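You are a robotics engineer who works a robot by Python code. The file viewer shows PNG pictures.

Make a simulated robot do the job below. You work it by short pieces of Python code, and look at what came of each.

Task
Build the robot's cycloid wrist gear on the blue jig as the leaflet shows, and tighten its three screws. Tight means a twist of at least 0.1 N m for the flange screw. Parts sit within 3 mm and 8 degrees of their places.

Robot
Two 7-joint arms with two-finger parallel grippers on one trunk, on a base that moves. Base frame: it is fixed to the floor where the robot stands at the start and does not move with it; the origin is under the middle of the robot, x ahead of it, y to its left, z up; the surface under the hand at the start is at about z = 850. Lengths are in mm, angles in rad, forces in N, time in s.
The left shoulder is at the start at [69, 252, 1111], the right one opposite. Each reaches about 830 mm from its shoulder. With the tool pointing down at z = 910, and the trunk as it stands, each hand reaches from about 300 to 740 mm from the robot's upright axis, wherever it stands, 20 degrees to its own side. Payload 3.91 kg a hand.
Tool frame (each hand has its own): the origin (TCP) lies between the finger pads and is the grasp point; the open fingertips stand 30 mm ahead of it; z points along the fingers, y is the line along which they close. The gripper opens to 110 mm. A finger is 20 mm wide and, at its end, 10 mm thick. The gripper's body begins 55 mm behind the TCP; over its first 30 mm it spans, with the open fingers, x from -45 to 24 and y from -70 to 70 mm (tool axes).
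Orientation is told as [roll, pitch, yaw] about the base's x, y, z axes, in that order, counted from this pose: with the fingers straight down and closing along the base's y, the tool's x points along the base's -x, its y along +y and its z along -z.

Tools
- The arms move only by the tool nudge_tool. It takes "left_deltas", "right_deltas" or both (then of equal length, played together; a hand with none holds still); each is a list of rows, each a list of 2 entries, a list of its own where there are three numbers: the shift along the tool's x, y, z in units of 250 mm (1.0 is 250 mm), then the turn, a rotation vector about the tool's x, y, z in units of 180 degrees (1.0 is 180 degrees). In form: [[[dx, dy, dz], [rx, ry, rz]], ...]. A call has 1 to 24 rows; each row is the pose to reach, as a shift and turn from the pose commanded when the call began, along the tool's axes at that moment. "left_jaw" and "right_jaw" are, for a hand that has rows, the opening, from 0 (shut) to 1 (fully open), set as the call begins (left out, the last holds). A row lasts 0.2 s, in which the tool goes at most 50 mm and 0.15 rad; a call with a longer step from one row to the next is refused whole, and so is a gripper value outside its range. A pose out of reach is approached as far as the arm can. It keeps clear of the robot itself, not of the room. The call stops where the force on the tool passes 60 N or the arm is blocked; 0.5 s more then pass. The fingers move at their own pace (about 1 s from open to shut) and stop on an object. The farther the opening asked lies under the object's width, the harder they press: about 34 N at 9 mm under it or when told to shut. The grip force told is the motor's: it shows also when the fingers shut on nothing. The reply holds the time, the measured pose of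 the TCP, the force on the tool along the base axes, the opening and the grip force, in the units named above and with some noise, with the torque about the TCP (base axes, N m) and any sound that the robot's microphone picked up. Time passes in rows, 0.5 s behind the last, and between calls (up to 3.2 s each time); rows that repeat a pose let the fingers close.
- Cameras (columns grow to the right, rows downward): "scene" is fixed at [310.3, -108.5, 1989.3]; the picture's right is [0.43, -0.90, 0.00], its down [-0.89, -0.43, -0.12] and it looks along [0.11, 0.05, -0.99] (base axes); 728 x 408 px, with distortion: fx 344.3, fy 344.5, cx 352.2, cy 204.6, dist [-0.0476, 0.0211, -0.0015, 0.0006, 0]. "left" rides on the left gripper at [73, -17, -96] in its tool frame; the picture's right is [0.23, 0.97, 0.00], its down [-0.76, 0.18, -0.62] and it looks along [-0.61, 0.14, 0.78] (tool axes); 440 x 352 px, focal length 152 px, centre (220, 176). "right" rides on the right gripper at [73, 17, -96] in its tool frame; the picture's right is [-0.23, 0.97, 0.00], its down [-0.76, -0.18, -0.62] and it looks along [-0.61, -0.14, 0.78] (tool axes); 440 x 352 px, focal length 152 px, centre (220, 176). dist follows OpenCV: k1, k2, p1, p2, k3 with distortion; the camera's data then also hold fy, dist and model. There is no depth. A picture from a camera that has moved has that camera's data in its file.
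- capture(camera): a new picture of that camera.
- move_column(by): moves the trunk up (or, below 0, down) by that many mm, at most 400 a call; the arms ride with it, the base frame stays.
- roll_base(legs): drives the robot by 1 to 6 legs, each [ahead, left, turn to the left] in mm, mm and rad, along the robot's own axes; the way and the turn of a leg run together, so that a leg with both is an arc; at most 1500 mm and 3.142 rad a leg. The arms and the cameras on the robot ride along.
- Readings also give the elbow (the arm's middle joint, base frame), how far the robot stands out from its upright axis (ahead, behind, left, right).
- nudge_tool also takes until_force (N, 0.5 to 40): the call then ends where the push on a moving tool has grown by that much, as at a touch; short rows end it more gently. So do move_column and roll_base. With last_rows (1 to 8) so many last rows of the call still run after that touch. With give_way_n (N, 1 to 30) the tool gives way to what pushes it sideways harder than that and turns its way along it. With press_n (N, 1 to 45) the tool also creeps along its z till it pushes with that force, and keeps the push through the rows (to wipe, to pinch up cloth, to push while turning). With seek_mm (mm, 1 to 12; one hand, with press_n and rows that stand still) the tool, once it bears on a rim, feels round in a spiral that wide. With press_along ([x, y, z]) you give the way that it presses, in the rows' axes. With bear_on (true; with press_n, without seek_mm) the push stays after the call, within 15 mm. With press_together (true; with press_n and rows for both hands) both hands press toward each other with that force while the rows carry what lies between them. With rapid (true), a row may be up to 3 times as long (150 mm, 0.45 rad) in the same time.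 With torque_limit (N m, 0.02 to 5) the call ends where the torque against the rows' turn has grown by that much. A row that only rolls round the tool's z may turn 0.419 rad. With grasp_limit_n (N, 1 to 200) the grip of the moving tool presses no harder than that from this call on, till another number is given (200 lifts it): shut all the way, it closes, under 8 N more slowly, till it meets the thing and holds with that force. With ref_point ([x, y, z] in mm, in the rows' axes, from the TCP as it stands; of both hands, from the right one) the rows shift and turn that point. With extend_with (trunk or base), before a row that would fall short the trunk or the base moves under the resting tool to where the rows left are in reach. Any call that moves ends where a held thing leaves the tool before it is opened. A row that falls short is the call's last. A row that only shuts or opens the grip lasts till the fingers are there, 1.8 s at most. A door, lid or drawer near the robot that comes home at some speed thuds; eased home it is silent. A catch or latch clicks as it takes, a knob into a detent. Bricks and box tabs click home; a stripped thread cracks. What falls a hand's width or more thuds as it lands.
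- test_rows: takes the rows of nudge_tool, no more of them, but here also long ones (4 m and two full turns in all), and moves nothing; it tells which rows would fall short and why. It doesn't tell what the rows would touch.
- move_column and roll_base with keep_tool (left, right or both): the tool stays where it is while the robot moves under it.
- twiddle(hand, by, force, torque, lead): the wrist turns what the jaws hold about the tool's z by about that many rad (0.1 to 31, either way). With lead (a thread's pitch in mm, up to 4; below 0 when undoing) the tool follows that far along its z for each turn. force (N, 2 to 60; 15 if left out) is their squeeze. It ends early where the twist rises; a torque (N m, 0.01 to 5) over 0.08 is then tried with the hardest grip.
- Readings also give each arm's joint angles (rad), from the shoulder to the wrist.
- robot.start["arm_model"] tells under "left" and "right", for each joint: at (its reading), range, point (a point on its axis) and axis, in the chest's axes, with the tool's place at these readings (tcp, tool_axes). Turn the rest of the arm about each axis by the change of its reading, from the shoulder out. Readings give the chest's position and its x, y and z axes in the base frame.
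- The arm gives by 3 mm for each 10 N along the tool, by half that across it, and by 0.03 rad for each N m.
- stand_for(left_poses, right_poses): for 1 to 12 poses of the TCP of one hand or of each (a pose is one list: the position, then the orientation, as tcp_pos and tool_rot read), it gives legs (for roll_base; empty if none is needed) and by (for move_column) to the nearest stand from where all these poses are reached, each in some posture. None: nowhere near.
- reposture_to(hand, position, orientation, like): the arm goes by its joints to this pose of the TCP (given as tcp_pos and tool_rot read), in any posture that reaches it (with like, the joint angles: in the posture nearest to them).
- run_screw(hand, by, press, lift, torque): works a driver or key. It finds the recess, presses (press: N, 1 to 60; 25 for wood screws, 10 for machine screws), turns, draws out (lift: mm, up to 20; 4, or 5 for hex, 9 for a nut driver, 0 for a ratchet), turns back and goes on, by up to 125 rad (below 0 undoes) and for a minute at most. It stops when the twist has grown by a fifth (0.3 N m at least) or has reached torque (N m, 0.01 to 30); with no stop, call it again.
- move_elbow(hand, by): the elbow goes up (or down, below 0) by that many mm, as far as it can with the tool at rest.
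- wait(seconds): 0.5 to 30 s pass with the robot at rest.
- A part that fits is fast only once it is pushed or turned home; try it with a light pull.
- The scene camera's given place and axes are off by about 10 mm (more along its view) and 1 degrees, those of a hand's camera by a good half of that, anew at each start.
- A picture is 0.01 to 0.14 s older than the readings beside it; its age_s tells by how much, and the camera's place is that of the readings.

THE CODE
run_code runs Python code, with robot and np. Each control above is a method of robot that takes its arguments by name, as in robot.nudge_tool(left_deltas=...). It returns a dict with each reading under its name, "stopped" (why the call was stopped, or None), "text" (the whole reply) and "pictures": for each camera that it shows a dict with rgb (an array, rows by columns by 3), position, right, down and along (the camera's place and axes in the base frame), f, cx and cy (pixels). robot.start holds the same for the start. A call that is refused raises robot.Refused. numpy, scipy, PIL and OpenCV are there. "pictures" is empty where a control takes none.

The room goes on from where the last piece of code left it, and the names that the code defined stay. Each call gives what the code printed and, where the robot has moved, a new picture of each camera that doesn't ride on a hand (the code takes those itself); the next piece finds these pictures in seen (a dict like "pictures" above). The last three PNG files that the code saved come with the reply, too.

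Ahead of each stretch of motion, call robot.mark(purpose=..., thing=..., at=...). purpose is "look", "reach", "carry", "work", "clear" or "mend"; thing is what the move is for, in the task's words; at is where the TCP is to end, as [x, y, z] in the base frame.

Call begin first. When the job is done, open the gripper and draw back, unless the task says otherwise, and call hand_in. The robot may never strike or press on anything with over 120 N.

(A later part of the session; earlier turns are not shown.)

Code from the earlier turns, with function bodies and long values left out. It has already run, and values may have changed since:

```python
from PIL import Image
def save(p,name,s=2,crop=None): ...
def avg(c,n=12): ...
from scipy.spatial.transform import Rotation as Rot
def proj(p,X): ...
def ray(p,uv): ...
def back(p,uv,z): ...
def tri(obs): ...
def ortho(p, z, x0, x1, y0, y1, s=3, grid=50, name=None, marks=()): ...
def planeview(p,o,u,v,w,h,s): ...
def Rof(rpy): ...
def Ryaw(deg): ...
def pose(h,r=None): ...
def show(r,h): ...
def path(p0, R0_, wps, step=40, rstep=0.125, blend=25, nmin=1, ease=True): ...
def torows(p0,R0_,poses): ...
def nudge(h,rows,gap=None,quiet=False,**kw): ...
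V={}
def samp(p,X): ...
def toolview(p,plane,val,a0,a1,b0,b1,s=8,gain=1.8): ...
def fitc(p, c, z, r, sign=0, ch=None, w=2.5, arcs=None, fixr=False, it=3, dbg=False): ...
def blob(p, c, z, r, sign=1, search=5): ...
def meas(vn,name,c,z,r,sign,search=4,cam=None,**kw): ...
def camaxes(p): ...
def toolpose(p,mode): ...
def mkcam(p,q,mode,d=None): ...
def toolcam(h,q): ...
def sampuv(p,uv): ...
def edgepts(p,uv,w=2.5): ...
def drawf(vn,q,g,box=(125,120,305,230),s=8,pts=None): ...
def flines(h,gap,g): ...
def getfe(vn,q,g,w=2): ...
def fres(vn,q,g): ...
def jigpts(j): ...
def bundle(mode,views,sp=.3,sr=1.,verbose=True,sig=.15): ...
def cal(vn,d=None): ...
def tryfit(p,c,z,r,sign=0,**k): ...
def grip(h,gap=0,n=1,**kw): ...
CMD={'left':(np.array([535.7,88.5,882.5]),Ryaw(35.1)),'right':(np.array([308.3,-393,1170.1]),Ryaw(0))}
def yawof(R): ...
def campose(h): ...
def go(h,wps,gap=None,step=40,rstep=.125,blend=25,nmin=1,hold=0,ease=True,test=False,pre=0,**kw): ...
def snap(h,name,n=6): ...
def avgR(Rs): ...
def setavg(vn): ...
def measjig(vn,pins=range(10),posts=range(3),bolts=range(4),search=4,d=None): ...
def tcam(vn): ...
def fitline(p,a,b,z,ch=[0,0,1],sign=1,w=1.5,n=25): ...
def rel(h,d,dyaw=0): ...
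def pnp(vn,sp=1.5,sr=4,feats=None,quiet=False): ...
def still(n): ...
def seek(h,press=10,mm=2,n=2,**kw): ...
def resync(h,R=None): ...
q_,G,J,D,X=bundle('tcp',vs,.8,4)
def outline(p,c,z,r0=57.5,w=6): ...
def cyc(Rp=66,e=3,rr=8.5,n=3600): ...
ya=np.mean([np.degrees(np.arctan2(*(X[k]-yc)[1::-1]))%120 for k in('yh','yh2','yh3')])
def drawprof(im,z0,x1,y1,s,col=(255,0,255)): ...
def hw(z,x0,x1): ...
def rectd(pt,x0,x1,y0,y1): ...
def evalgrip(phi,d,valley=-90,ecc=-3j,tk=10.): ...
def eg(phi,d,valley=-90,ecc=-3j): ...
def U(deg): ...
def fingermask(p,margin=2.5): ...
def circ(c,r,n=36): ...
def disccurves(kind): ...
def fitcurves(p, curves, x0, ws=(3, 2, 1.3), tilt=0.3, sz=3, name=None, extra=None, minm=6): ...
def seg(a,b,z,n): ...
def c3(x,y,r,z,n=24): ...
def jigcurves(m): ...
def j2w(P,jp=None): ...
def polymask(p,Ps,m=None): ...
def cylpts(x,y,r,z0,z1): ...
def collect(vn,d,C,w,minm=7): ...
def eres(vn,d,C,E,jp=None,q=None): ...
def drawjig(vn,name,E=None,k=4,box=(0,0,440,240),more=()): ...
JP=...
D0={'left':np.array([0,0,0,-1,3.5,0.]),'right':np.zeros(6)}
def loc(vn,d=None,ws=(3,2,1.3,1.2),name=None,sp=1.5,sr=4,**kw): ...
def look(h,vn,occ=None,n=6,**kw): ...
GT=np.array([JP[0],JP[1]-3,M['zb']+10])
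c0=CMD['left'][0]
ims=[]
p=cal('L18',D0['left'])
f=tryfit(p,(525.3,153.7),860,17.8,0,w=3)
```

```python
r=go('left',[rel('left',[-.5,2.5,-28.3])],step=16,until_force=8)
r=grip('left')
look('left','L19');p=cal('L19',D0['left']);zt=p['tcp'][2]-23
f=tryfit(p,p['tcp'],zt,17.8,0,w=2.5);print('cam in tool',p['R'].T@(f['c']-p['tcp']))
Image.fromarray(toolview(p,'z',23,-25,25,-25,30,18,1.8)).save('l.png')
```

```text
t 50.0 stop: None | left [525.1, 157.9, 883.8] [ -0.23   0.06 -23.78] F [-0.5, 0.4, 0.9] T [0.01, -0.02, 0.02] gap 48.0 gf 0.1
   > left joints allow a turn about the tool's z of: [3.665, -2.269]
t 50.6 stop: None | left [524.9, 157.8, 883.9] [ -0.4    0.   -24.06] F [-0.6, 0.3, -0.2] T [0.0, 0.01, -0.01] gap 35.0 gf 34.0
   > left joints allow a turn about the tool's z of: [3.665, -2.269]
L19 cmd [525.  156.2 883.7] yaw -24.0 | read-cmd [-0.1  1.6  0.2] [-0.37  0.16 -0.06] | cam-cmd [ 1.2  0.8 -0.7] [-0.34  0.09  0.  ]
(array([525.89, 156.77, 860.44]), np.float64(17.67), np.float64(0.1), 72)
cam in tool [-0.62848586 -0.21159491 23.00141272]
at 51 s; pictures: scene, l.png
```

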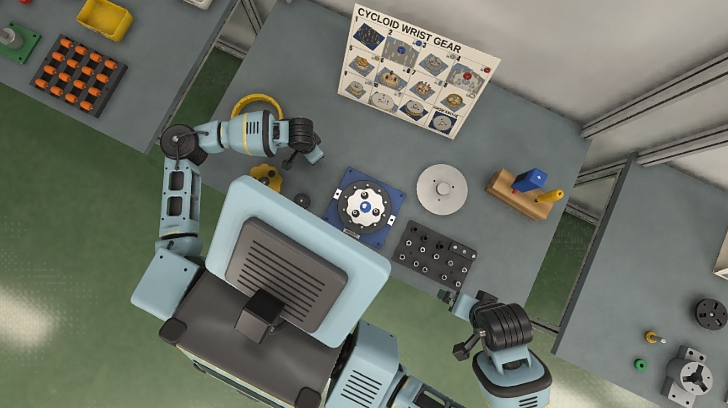

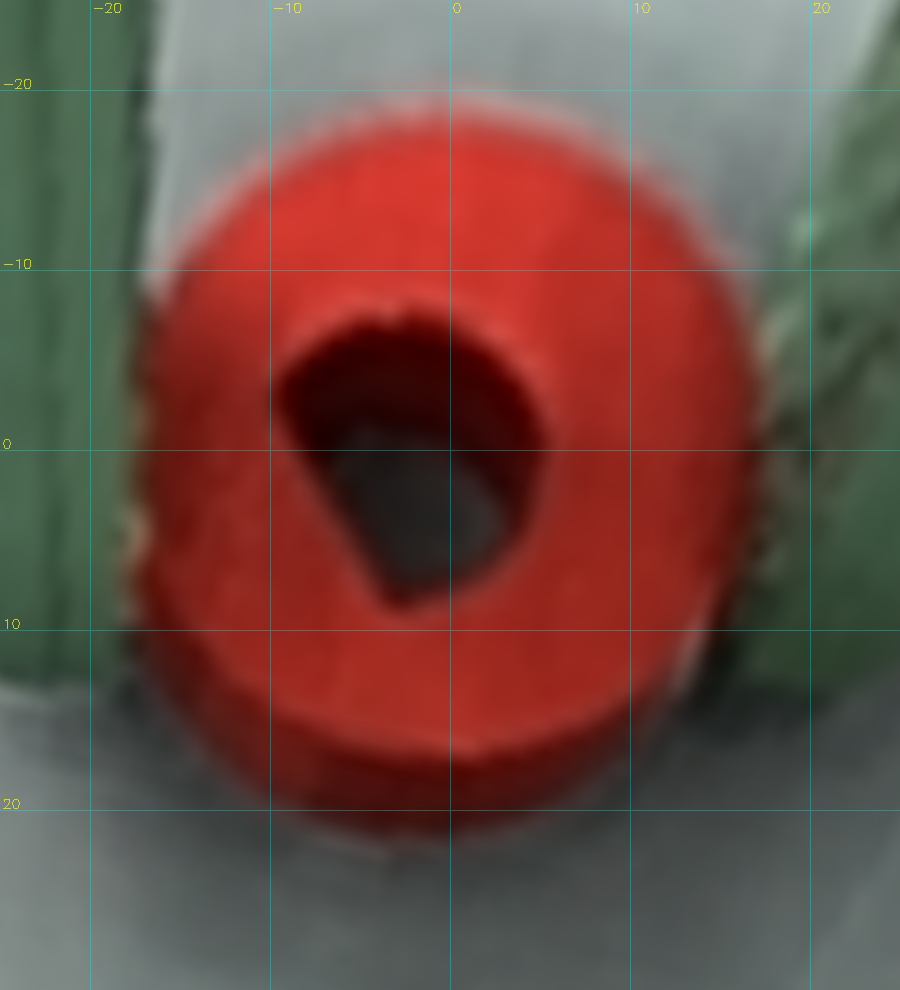

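```python
def measred(p,zc=23.7):
    T,R=p['tcp'],p['R'];zt=T[2]-zc;y=yawof(R)
    hh=tryfit(p,T+R@[.3,-2.5,zc],zt,8,1,ch=[1,-.5,-.5],w=1.5,arcs=[(y-119+65,y-119+295)])
    h2=tryfit(p,T+R@[.3,-2.5,zc],zt,8,0,w=1.5,arcs=[(y-119+65,y-119+295)])
    c=(hh['c']+h2['c'])/2;n=U(y-119)[:2];t=U(y-29)[:2]
    a=[fitline(p,c[:2]+4.5*n-5*t,c[:2]+4.5*n+5*t,zt,ch=ch,sign=0,w=1.5)[2] for ch in([1,0,0],[1,1,1])];print(a)
    return R.T@(c-T),np.mean(a)-y
er,ar=measred(p);print(er,ar)
yaw=JP[2]-ar;tg=np.array([JP[0],JP[1],0])-Ryaw(yaw)@er;print(yaw,tg)
robot.mark(purpose='carry',thing='red cam',at=[tg[0],tg[1],917])
c0=CMD['left'][0]
r=go('left',[(c0+[-10,-25,70],yaw*.1-20),([tg[0]+1,tg[1],953],yaw),([tg[0]+1,tg[1],943],yaw)],blend=40)
look('left','L20',[cylpts(0,0,20,22,35)]);p=loc('L20',name='l.png',k=5,box=(60,0,380,220))
er2,ar2=measred(p);print(er2,ar2);hole=p['tcp']+p['R']@er2;print('to go',JP[:2]-hole[:2],JP[2]-(ar2+yawof(p['R'])))
```

```text
(array([524.06, 154.88, 859.74]), np.float64(7.77), np.float64(0.03), 46)
(array([524.16, 154.8 , 859.74]), np.float64(7.99), np.float64(0.07), 46)
[np.float64(-53.71968100229201), np.float64(-54.07632771786936)]
[ 0.20692887 -2.69275724 23.72530951] -29.866434331693092
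29.818700478740844 [445.49433422 -76.29268273  23.72530951]
t 53.0 stop: None | left [446.5, -75.9, 944.9] [-0.06  0.06 29.56] F [0.0, -0.5, -0.1] T [-0.03, 0.01, -0.02] gap 35.0 gf 33.7
   > left joints allow a turn about the tool's z of: [5.061, -0.873]
L20 cmd [446.5 -76.3 943. ] yaw 29.8 | read-cmd [0.  0.4 1.9] [-0.08  0.02 -0.25] | cam-cmd [1.  1.  1.3] [-0.08  0.09 -0.32]
L20 loc [-0.83 -1.27  0.67 -3.07  0.75  0.78] n 480 med 0.19 | tcp [446.18 -76.87 945.29] yaw 29.57 true-cmd [-0.31 -0.58  2.29]
(array([447.27, -79.43, 921.59]), np.float64(8.06), np.float64(0.05), 46)
(array([447.31, -79.4 , 921.59]), np.float64(8.06), np.float64(0.08), 46)
[np.float64(4.9016002892087585), np.float64(0.5020600819996007)]
[ 0.20270668 -2.6880016  23.70918047] -26.87195326741162
to go [-0.63629374  0.68128866] -2.749564038556429
at 53 s; pictures: scene, l.png
```

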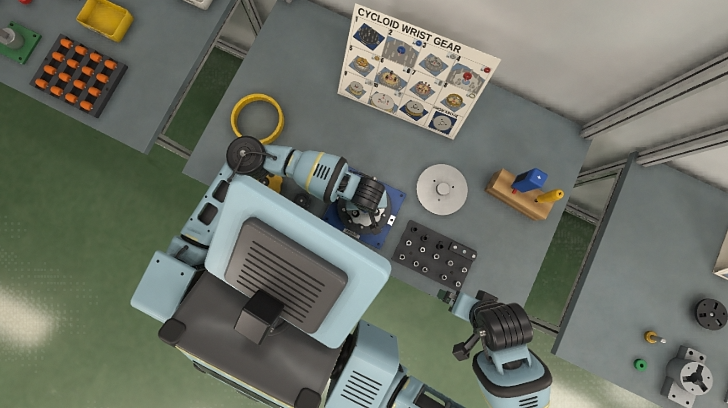

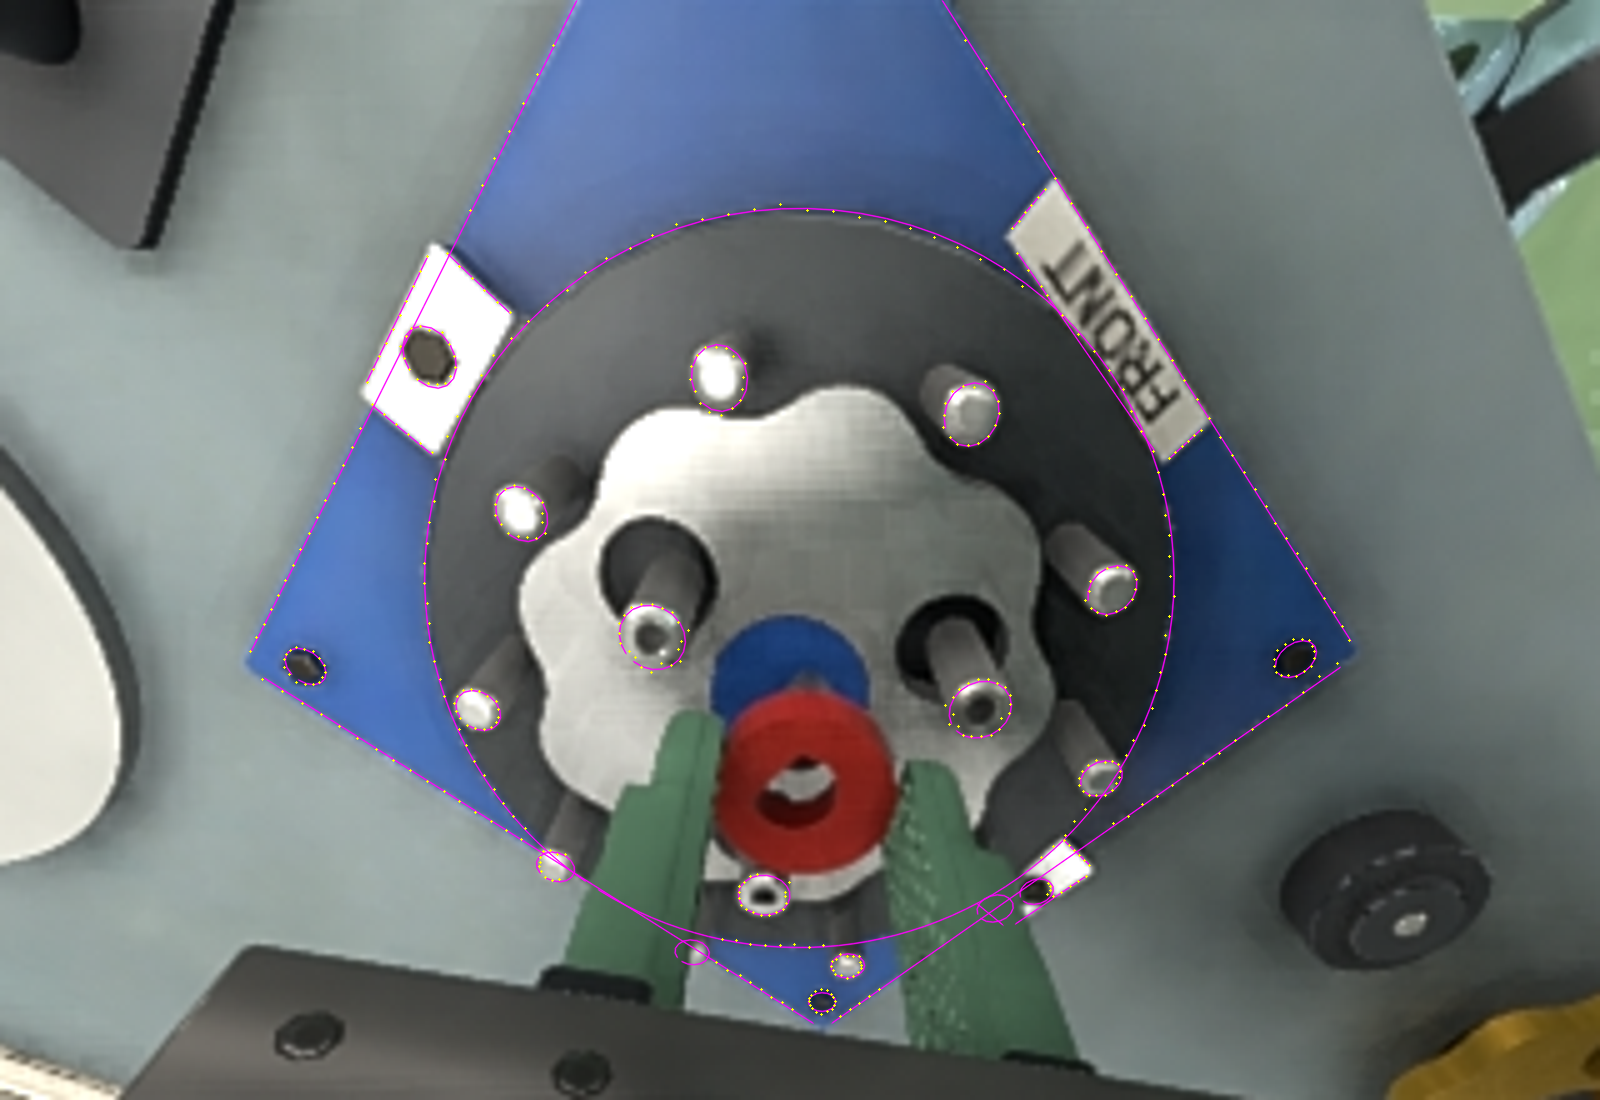

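```python
robot.mark(purpose='work',thing='red cam',at=[445.6,-76.2,917])
r=go('left',[rel('left',[-.6,.6,-5],.25),rel('left',[-.6,.6,-31],.25)],step=5,blend=0,until_force=6)
look('left','L21',[cylpts(0,0,20,22,35)]);p=loc('L21',name='l.png',k=5,box=(60,0,380,220))
hole=p['tcp']+p['R']@er;print('to go',JP[:2]-hole[:2],JP[2]-(ar+yawof(p['R'])))
```

```text
t 54.3 stop: stopped in row 4 (left hand): the force on the tool changed by as much as was asked; the commanded pose now lies on the row's line, as far along as the tool got | left [445.3, -75.1, 935.8] [ 0.    0.11 30.14] F [-0.2, -0.8, -0.9] T [-0.01, -0.04, 0.01] gap 35.0 gf 34.0
   > left joints allow a turn about the tool's z of: [5.061, -0.873]
   > stopped in row 4 (left hand): the force on the tool changed by as much as was asked; the commanded pose now lies on the row's line, as far along as the tool got
   resync [445.6 -74.5 936.1]
L21 cmd [445.6 -74.5 936.1] yaw 30.0 | read-cmd [-0.3 -0.6 -0.3] [0.   0.08 0.1 ] | cam-cmd [0.3 0.6 0.3] [-0.   -0.08 -0.1 ]
L21 loc [ 0.27 -2.   -0.75 -3.5   1.3  -0.24] n 459 med 0.20 | tcp [445.87 -76.52 935.3 ] yaw 30.02 true-cmd [ 0.27 -2.   -0.75]
to go [-0.34468825  0.33442592] -0.2054978622280079
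at 54 s; pictures: scene, l.png
```

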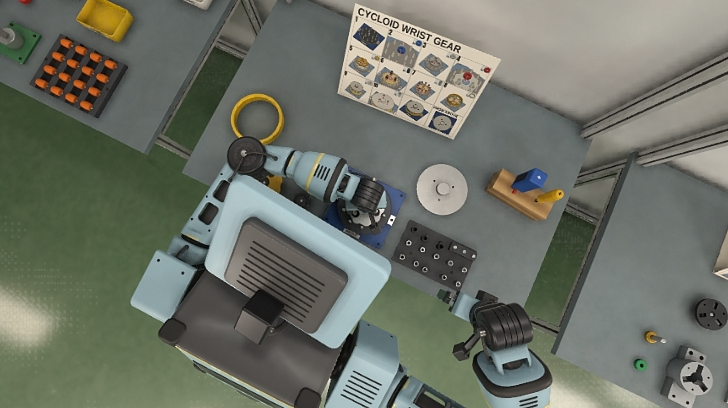

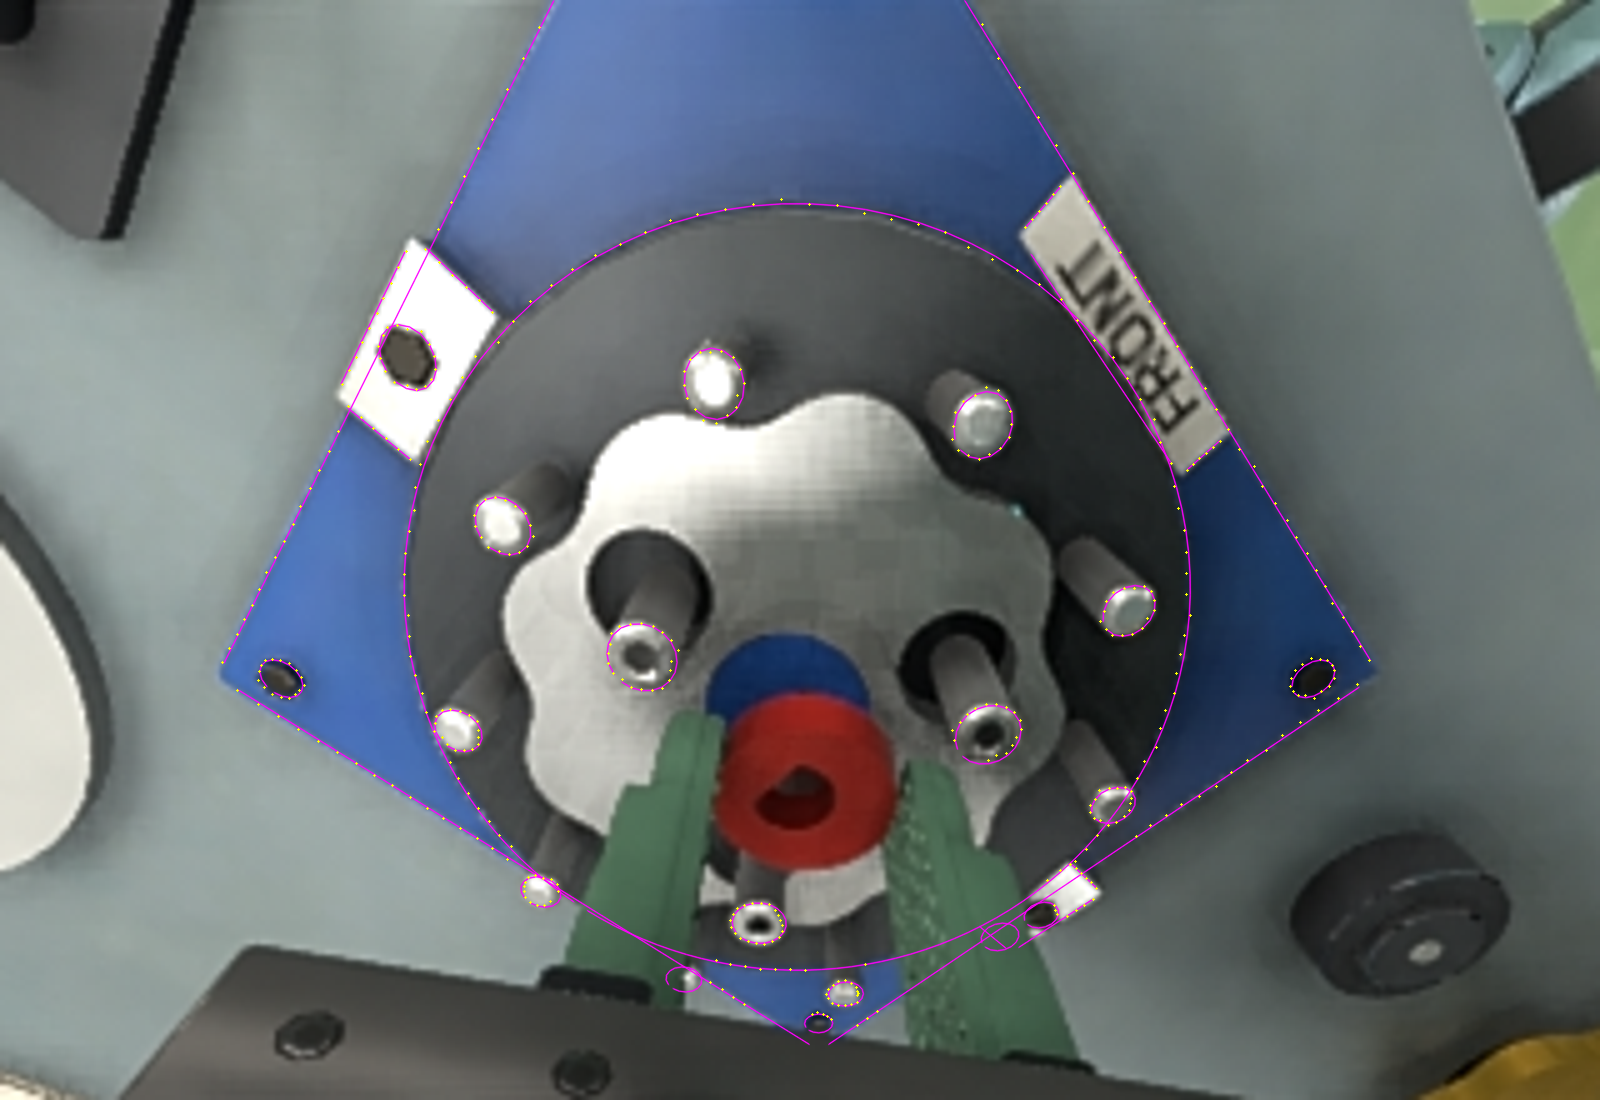

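```python
def dhole(ecc):  # flat toward -y in the part's frame
    t=np.radians(np.linspace(-35,215,30));return [8.0*np.exp(1j*t)+0j,np.linspace(-5,5,10)-4.5j]
redc=[circ(3j,17.75,60)]+dhole(3)
for v in('L19','L20','L21'):
    p=cal(v,D.get(v,D0['left']));c=p['tcp']+p['R']@er
    x=fitcurves(p,redc,[*c,yawof(p['R'])+ar],ws=(2.5,2,1.3,1.3),tilt=10,sz=1,name=v+'.png');print(p['R'].T@(x[:3]-p['tcp']),x[3]-yawof(p['R']),p['R'].T@[x[4],x[5],0])
```

```text
fit [523.85 154.86 860.02 -52.15   0.06  -0.09] n 74 med 0.09
[ 0.45213561 -2.7801088  23.44917265] -28.114651256650333 [-0.09137016 -0.06270161  0.00034856]
fit [446.98 -79.61 922.16  -0.97  -1.31  -1.54] n 72 med 0.19
[ 0.57091857 -2.70278447 23.137958  ] -30.54618296461578 [ 1.9013402  -0.69616506  0.00918715]
fit [447.55 -78.79 912.51   0.08  -4.71   6.77] n 69 med 0.12
[-0.40271163 -2.73509533 22.79565331] -29.94177743389246 [ 0.69295132  8.22256442 -0.02366474]
at 54 s; pictures: L19.png, L20.png, L21.png
```

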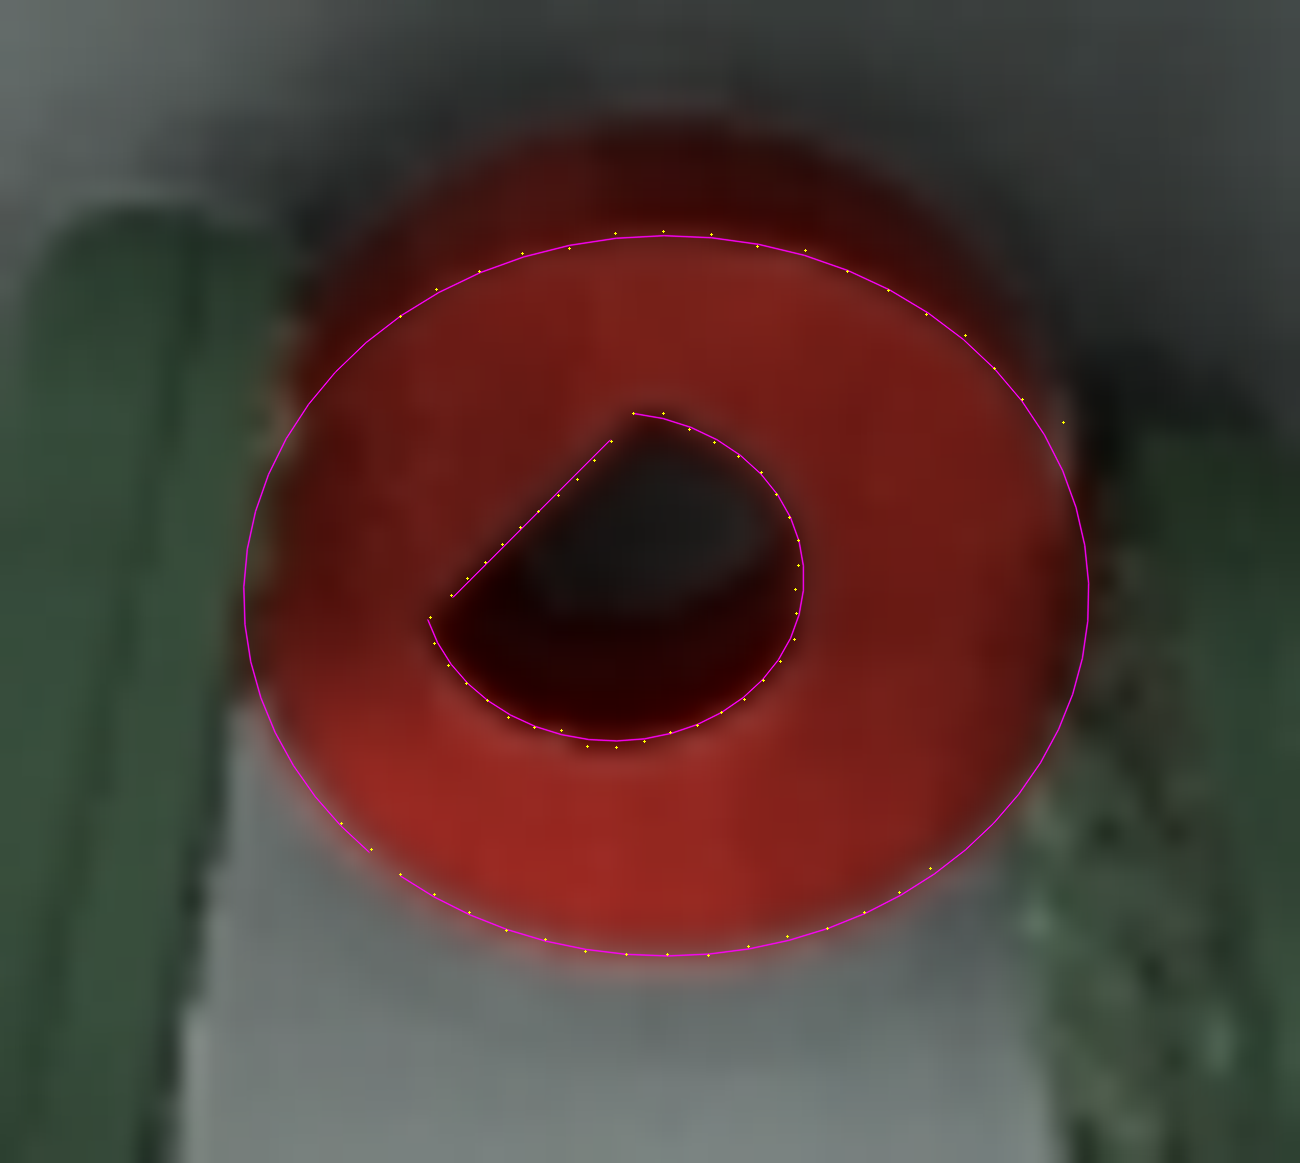

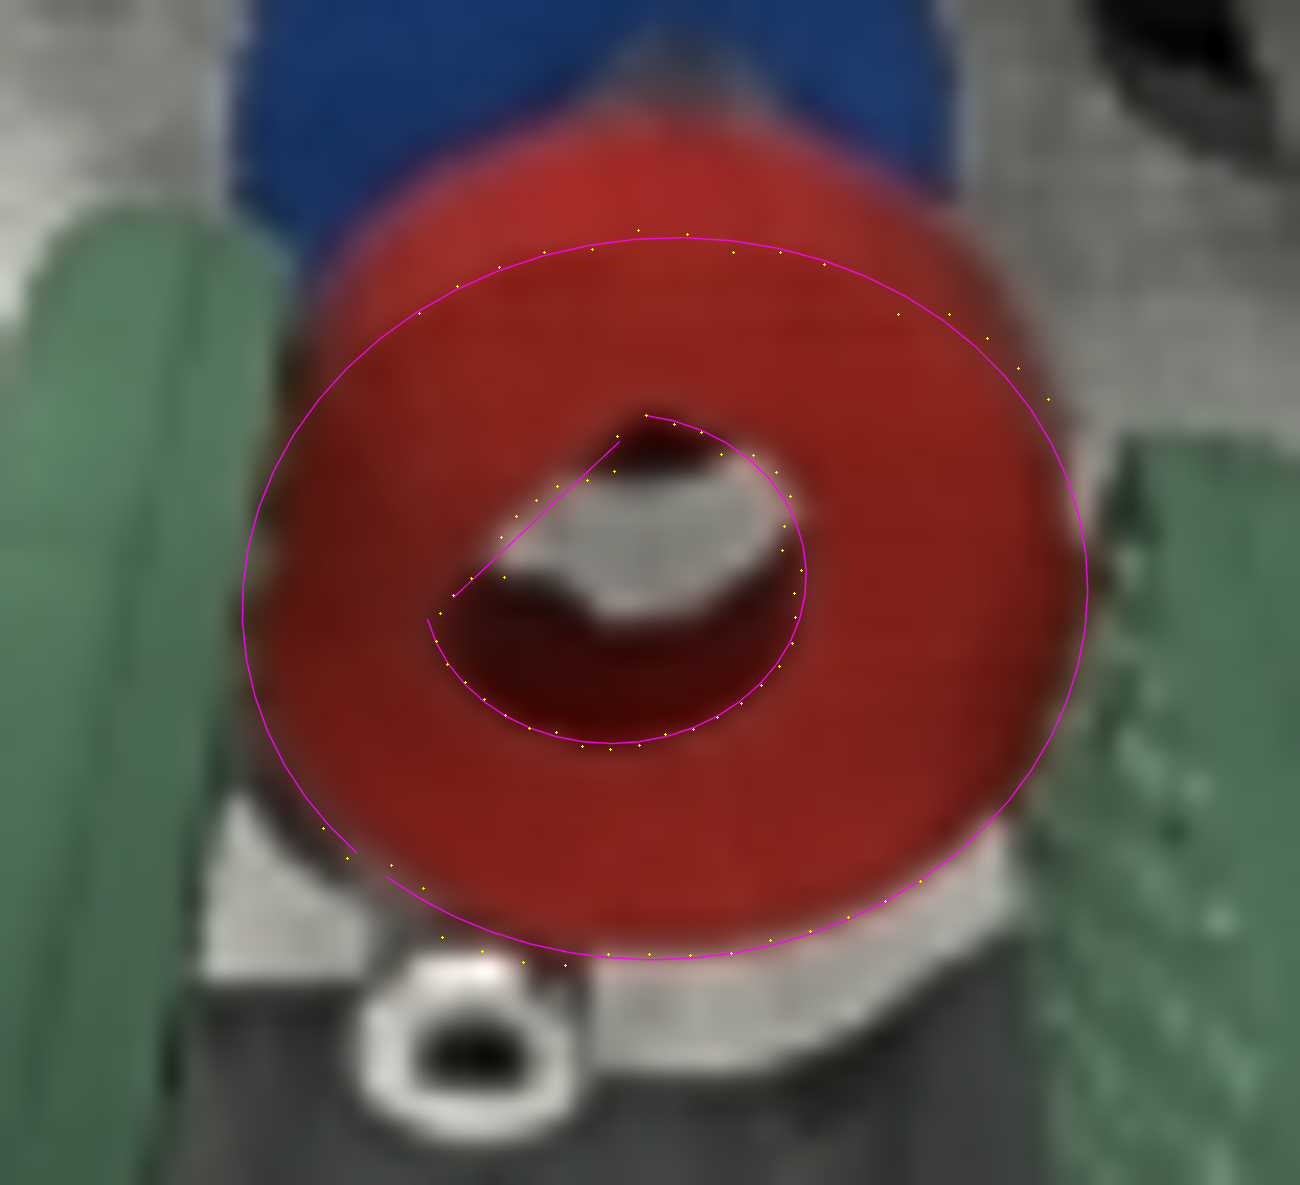

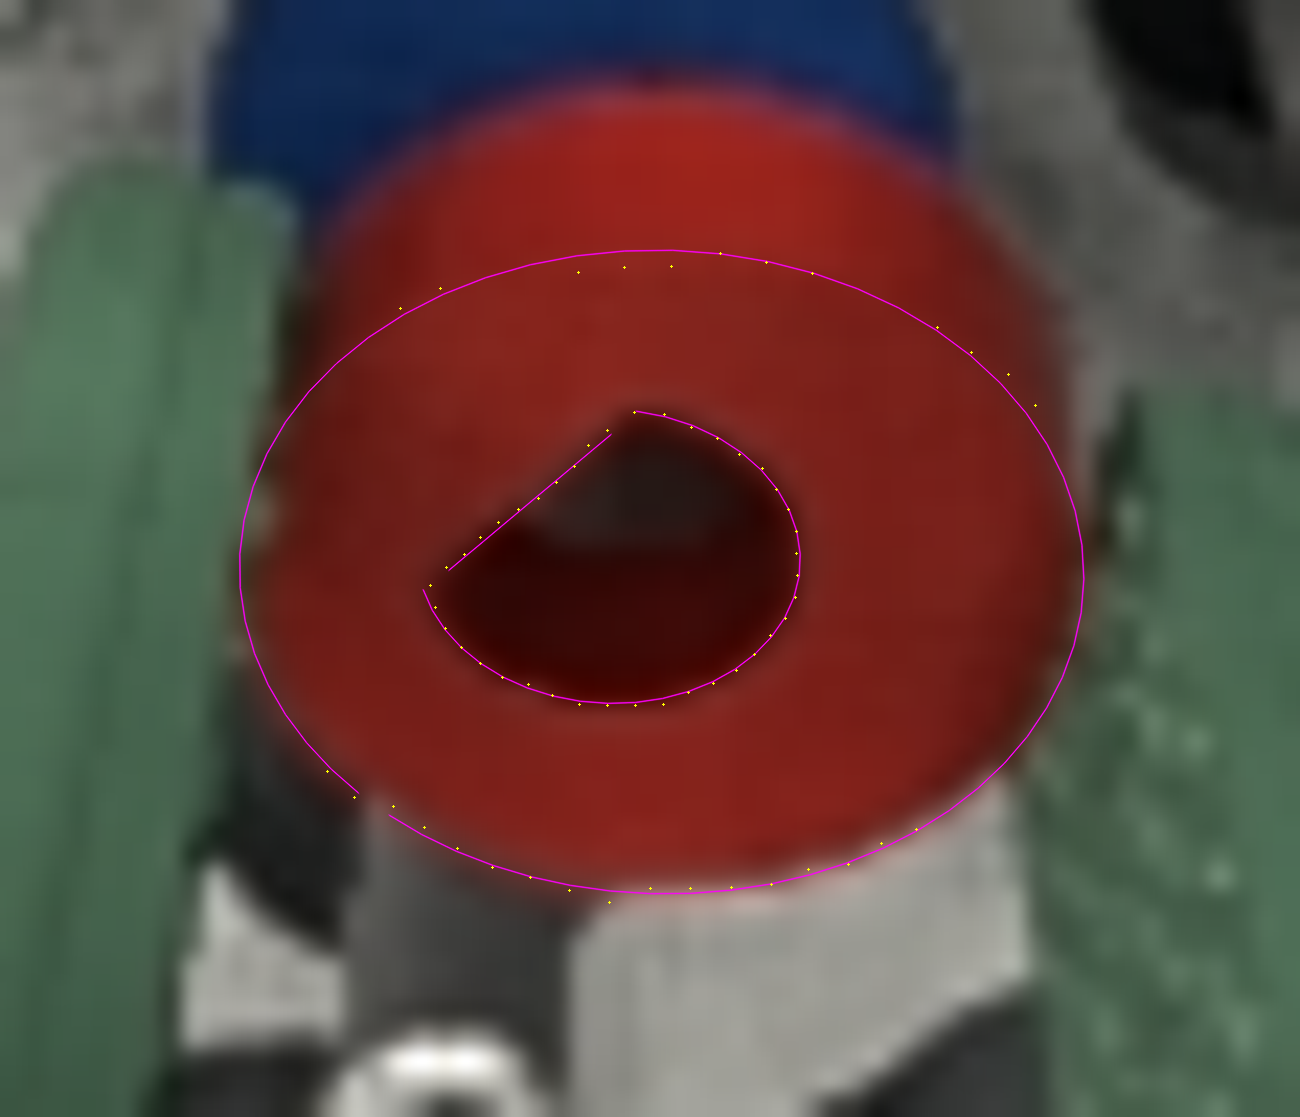

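```python
def rotabout(h,piv_true,T_true,rv_deg,d):
    Rr=Rot.from_rotvec(np.radians(rv_deg)).as_matrix();c,R=CMD[h];v=T_true-piv_true
    return (c+(Rr@v-v)+np.array(d,float),Rr@R)
piv=x[:3]+Rot.from_rotvec(np.radians([x[4],x[5],0])).apply([0,0,-10]);print(piv)
robot.mark(purpose='mend',thing='red cam',at=[441,-79,936])
ert=p['R'].T@(x[:3]-p['tcp']);Rct=p['R'].T@(Rot.from_rotvec(np.radians([x[4],x[5],0]))*Rot.from_rotvec([0,0,np.radians(x[3])])).as_matrix()
r=go('left',[rotabout('left',piv,p['tcp'],[-x[4],-x[5],0],[-.07,.65,1])],rstep=.06)
look('left','L22',[cylpts(0,0,21,20,37)]);p=loc('L22')
x=fitcurves(p,redc,[*(p['tcp']+p['R']@ert),0],ws=(2.5,2,1.3,1.3),tilt=10,sz=.3,name='l.png');print(JP)
```

```text
[446.37100173 -79.61356583 902.61760339]
t 55.4 stop: None | left [441.3, -76.6, 936.0] [ 0.4  -8.19 30.02] F [-0.6, -0.4, -1.3] T [0.0, -0.03, -0.03] gap 35.0 gf 34.0
   > left joints allow a turn about the tool's z of: [5.061, -0.873]
L22 cmd [441.7 -76.6 936.9] yaw 30.0 | read-cmd [-0.4 -0.  -0.9] [-0.21 -0.14 -0.  ] | cam-cmd [ 0.7  1.  -0.5] [-0.23 -0.25 -0.02]
L22 loc [-0.43 -2.21 -0.86 -4.39  6.76 -1.04] n 470 med 0.21 | tcp [441.39 -78.3  935.35] yaw 29.96 true-cmd [-0.27 -1.73 -1.56]
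fit [445.72 -78.86 912.79   0.62   0.22   0.52] n 71 med 0.11
[446.65379488 -78.7318244   -0.04773385]
at 55 s; pictures: scene, l.png
```

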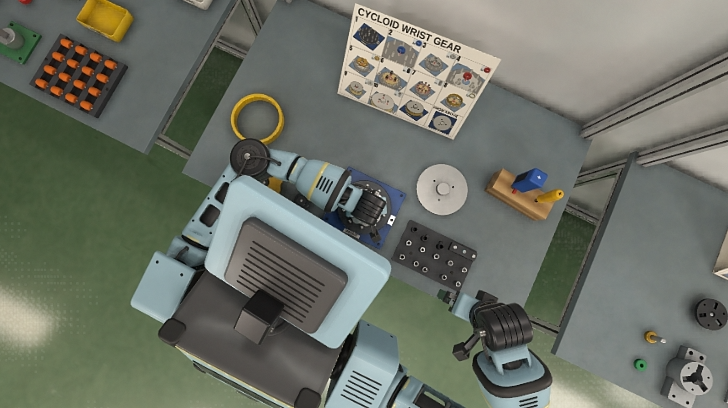

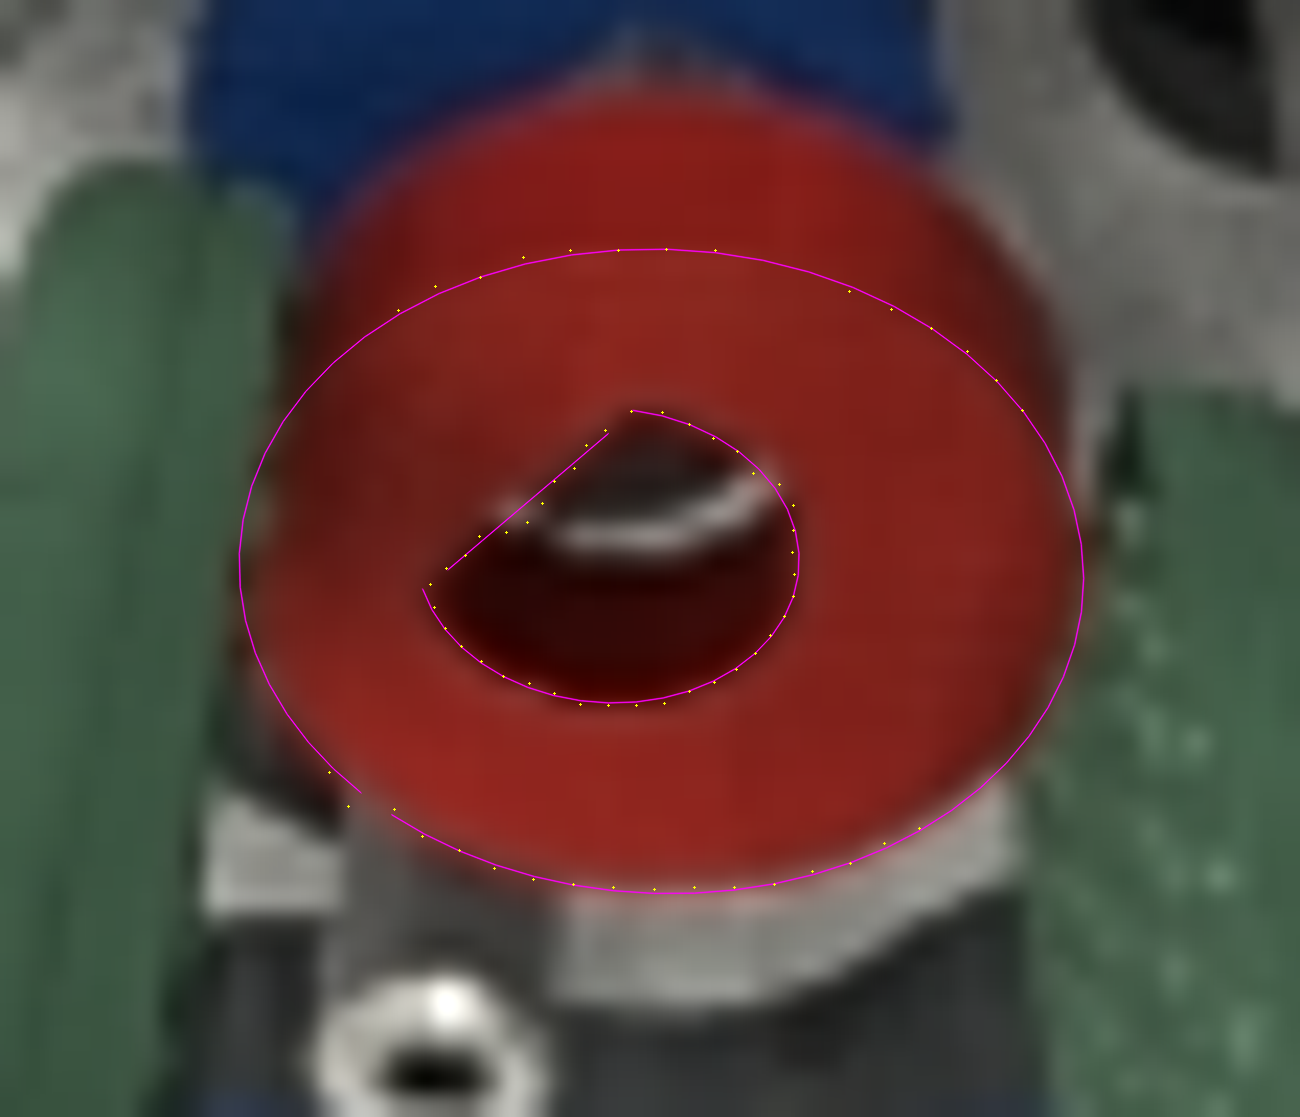

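```python
robot.mark(purpose='work',thing='red cam',at=[442,-78,917])
r=seek('left',5,1.5,press_along=list(map(float,CMD['left'][1].T@[0,0,-1])))
look('left','L23',[cylpts(0,0,21,20,37)]);p=loc('L23',name='l2.png',k=5,box=(60,0,380,220))
x=fitcurves(p,redc,[*(p['tcp']+p['R']@ert),0],ws=(2.5,2,1.3,1.3),tilt=10,sz=.5,name='l.png')
```

```text
t 60.2 stop: stopped in row 2 (left hand): it sank and bears again, or is held from two sides; the commanded pose is now the measured one | left [440.1, -77.1, 919.7] [-0.29 -8.82 30.31] F [0.5, 0.4, -0.3] T [0.01, 0.01, 0.02] gap 35.0 gf 34.3
   > left joints allow a turn about the tool's z of: [5.061, -0.873]
   > the left tool went since the first touch: [-0.5, -1.2, -16.2]
   > stopped in row 2 (left hand): it sank and bears again, or is held from two sides; the commanded pose is now the measured one
   resync [441.2 -77.3 919.2]
L23 cmd [441.2 -77.3 919.2] yaw 30.3 | read-cmd [-1.1  0.2  0.5] [-0.06  0.07  0.02] | cam-cmd [ 1.1 -0.2 -0.5] [ 0.06 -0.07 -0.02]
L23 loc [-0.51 -1.84 -0.38 -3.46  0.39 -1.03] n 443 med 0.22 | tcp [440.74 -79.12 918.79] yaw 30.25 true-cmd [-0.51 -1.84 -0.38]
fit [442.63 -83.72 905.12  52.83  -3.82   1.91] n 70 med 0.20
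at 60 s; pictures: scene, l2.png, l.png
```

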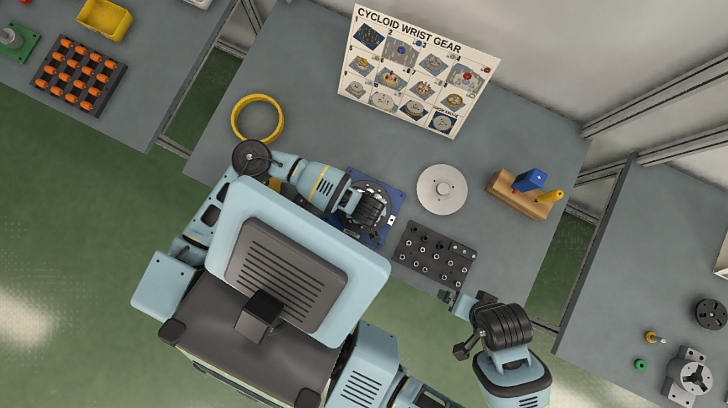

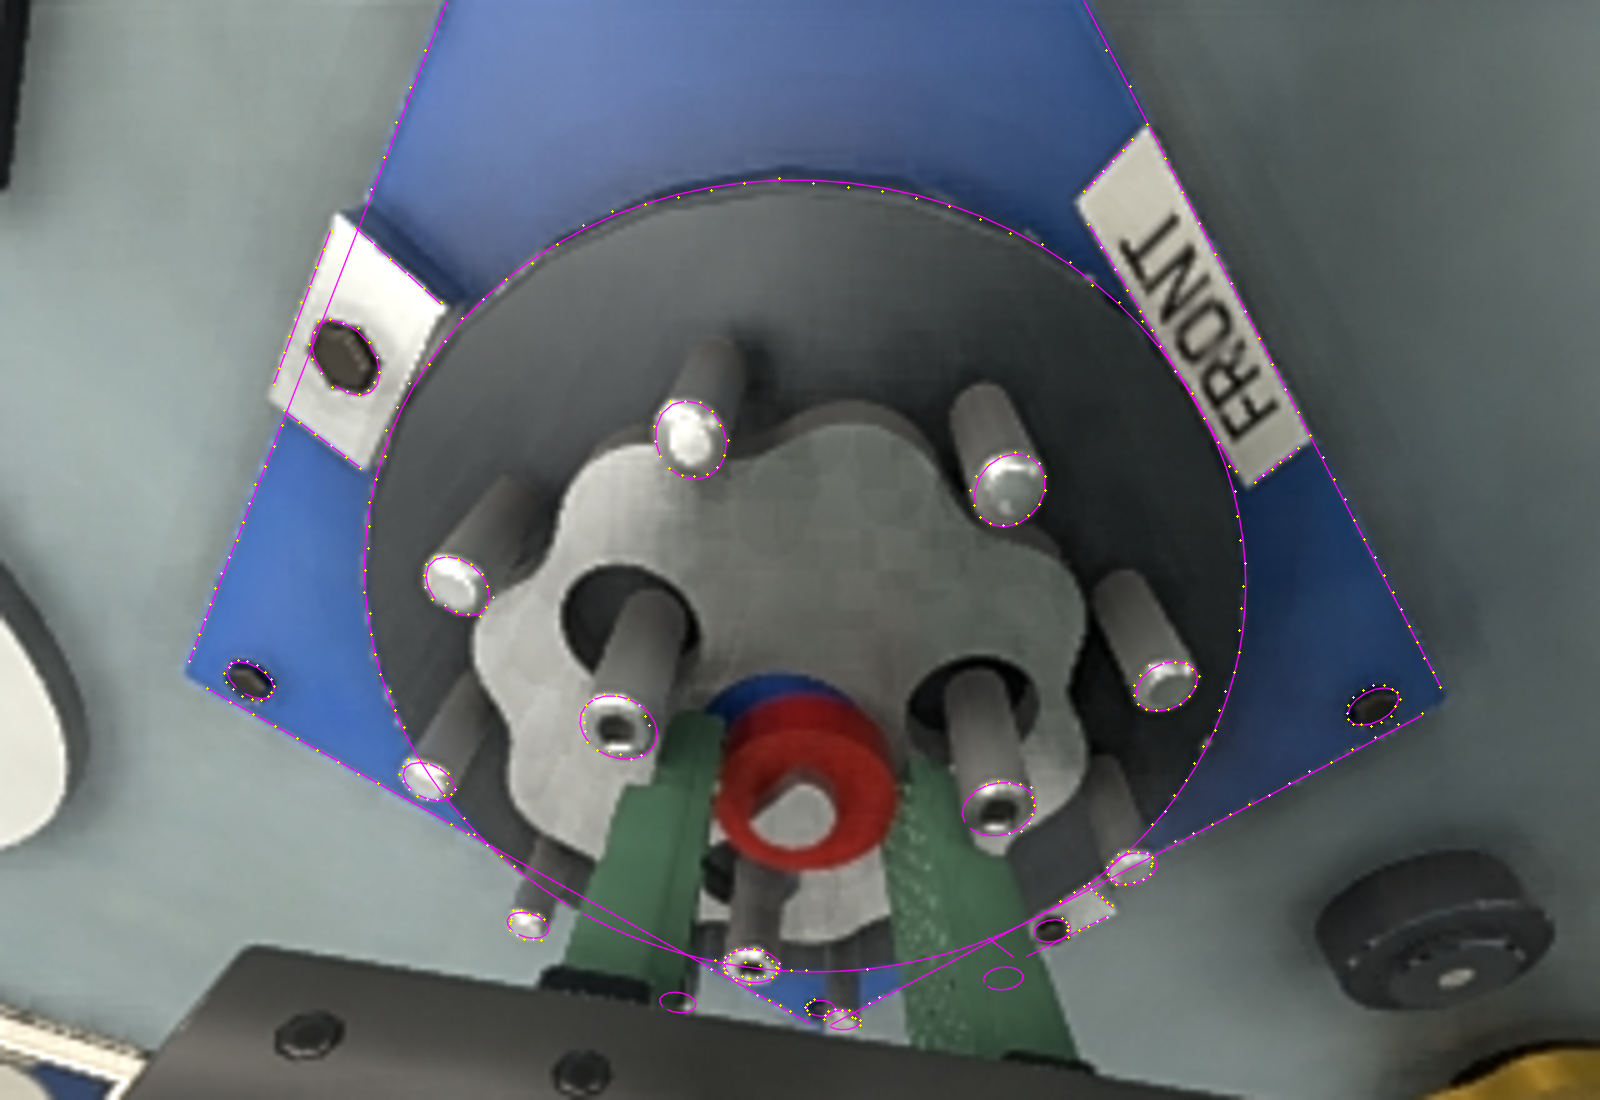

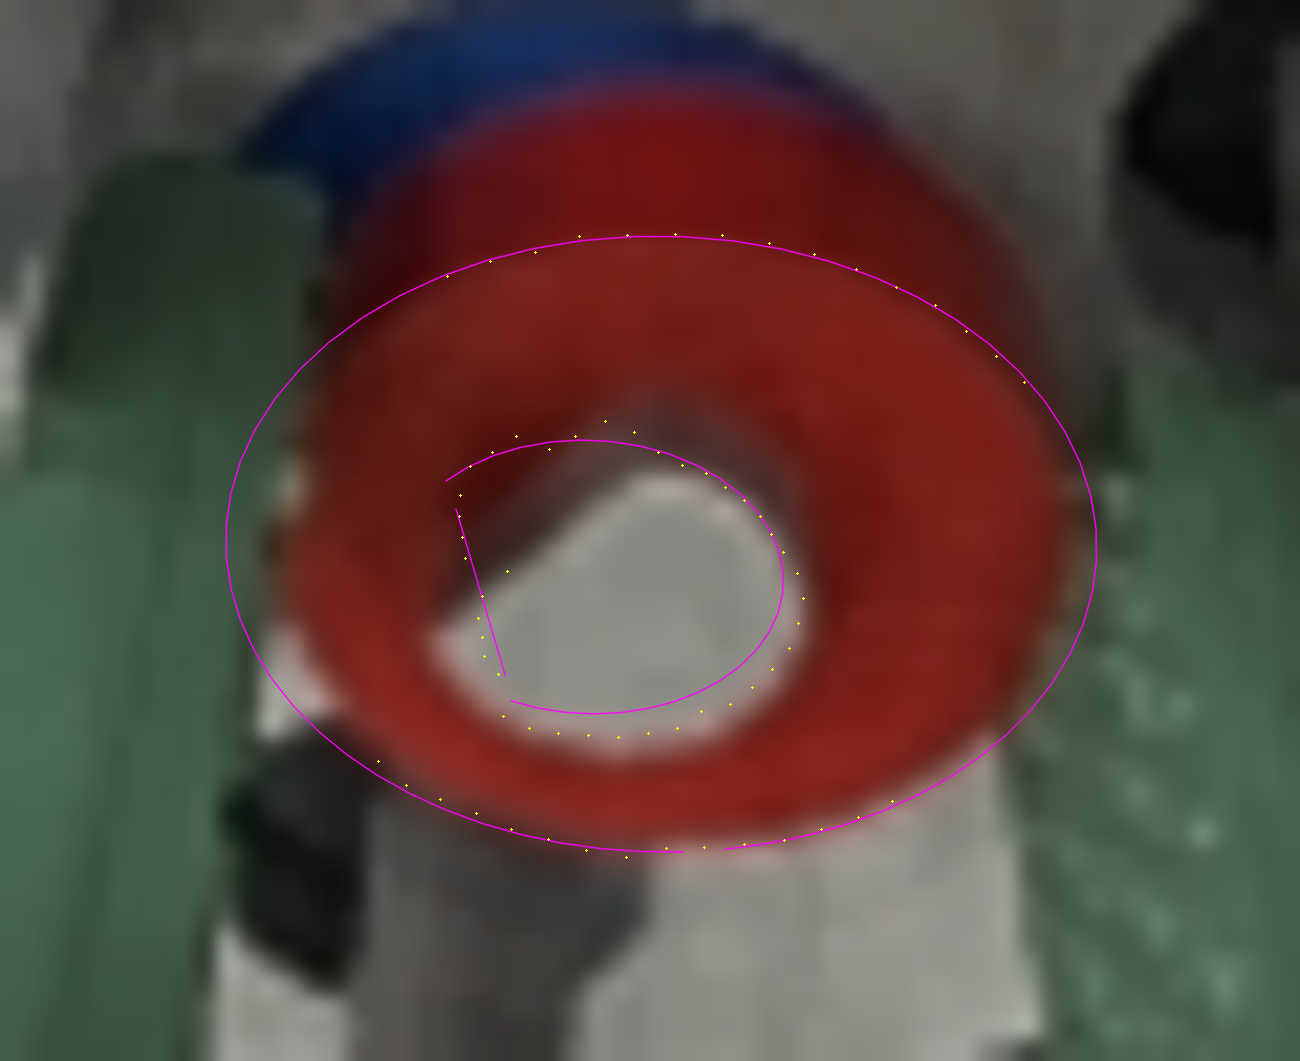

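```python
print('hole by grip',p['tcp']+p['R']@ert)
robot.mark(purpose='clear',thing='red cam',at=[441,-77,958])
c0=CMD['left'][0]
r=go('left',[(c0+[0,0,20],None),(c0+[-3,8,45],22)],gap=41,step=25,pre=1,blend=10)
look('left','L24');p=loc('L24',name='l2.png',k=5,box=(60,0,380,220))
for z in(892,894,896):tryfit(p,JP[:2]+[0,3],z,17.8,-1,ch=[1,-.5,-.5],w=2,arcs=[(-60,120)])
xg=fitcurves(p,disccurves('g'),[*GT[:2],884.5,29.5],tilt=2)
psi=ya-40;tg=np.array([376.9,246.8,0])+37.8*U(psi)
robot.mark(purpose='reach',thing='yellow disc',at=[tg[0],tg[1],904])
r=go('left',[([410,150,955],-12),([tg[0],tg[1],922],psi-90)],gap=56,blend=50)
look('left','L25');p=cal('L25',D0['left']);xy=fitcurves(p,disccurves('y'),[377,247,878.4,ya],name='l.png')
tg=xy[:3]+37.8*U(xy[3]-40)+[0,0,26.3];d=tg-p['tcp'];dy=xy[3]-130-yawof(p['R']);print(d,dy)
```

```text
hole by grip [445.55385469 -79.68014802 896.34005735]
t 62.0 stop: None | left [439.2, -68.1, 965.6] [-0.11  0.   21.77] F [0.9, 0.3, 0.6] T [-0.01, -0.03, -0.02] gap 40.9 gf 0.0
   > left joints allow a turn about the tool's z of: [4.887, -1.047]
L24 cmd [438.2 -69.3 964.2] yaw 22.0 | read-cmd [1.  1.2 1.4] [-0.11 -0.04 -0.23] | cam-cmd [-0.3  0.4  1.1] [-0.06 -0.15 -0.27]
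L24 loc [-0.53 -1.98 -0.82 -0.54  0.81  4.07] n 501 med 0.19 | tcp [438.06 -70.47 964.59] yaw 21.98 true-cmd [-0.19 -1.19  0.43]
(array([447.84, -74.89, 892.  ]), np.float64(17.65), np.float64(0.15), 37)
(array([447.1 , -75.31, 894.  ]), np.float64(17.45), np.float64(0.14), 37)
(array([446.59, -75.65, 896.  ]), np.float64(17.09), np.float64(0.15), 37)
fit [446.09 -82.09 884.89  29.39  -0.02  -0.32] n 275 med 0.11
t 64.5 stop: None | left [392.7, 280.5, 922.1] [ -0.4   -0.29 -24.92] F [-0.1, -0.3, 0.0] T [-0.03, 0.01, 0.0] gap 56.0 gf 0.0
   > left joints allow a turn about the tool's z of: [3.665, -2.269]
L25 cmd [392.9 281.  922. ] yaw -25.1 | read-cmd [-0.2 -0.5  0.1] [-0.48 -0.09  0.13] | cam-cmd [-0.6  0.4 -0.9] [-0.35 -0.05  0.02]
fit [377.5  247.67 878.34 105.08  -0.27  -0.17] n 282 med 0.11
[  0.91237352   0.99200438 -16.94718188] 0.06018832452396694
at 64 s; pictures: scene, l2.png, l.png
```

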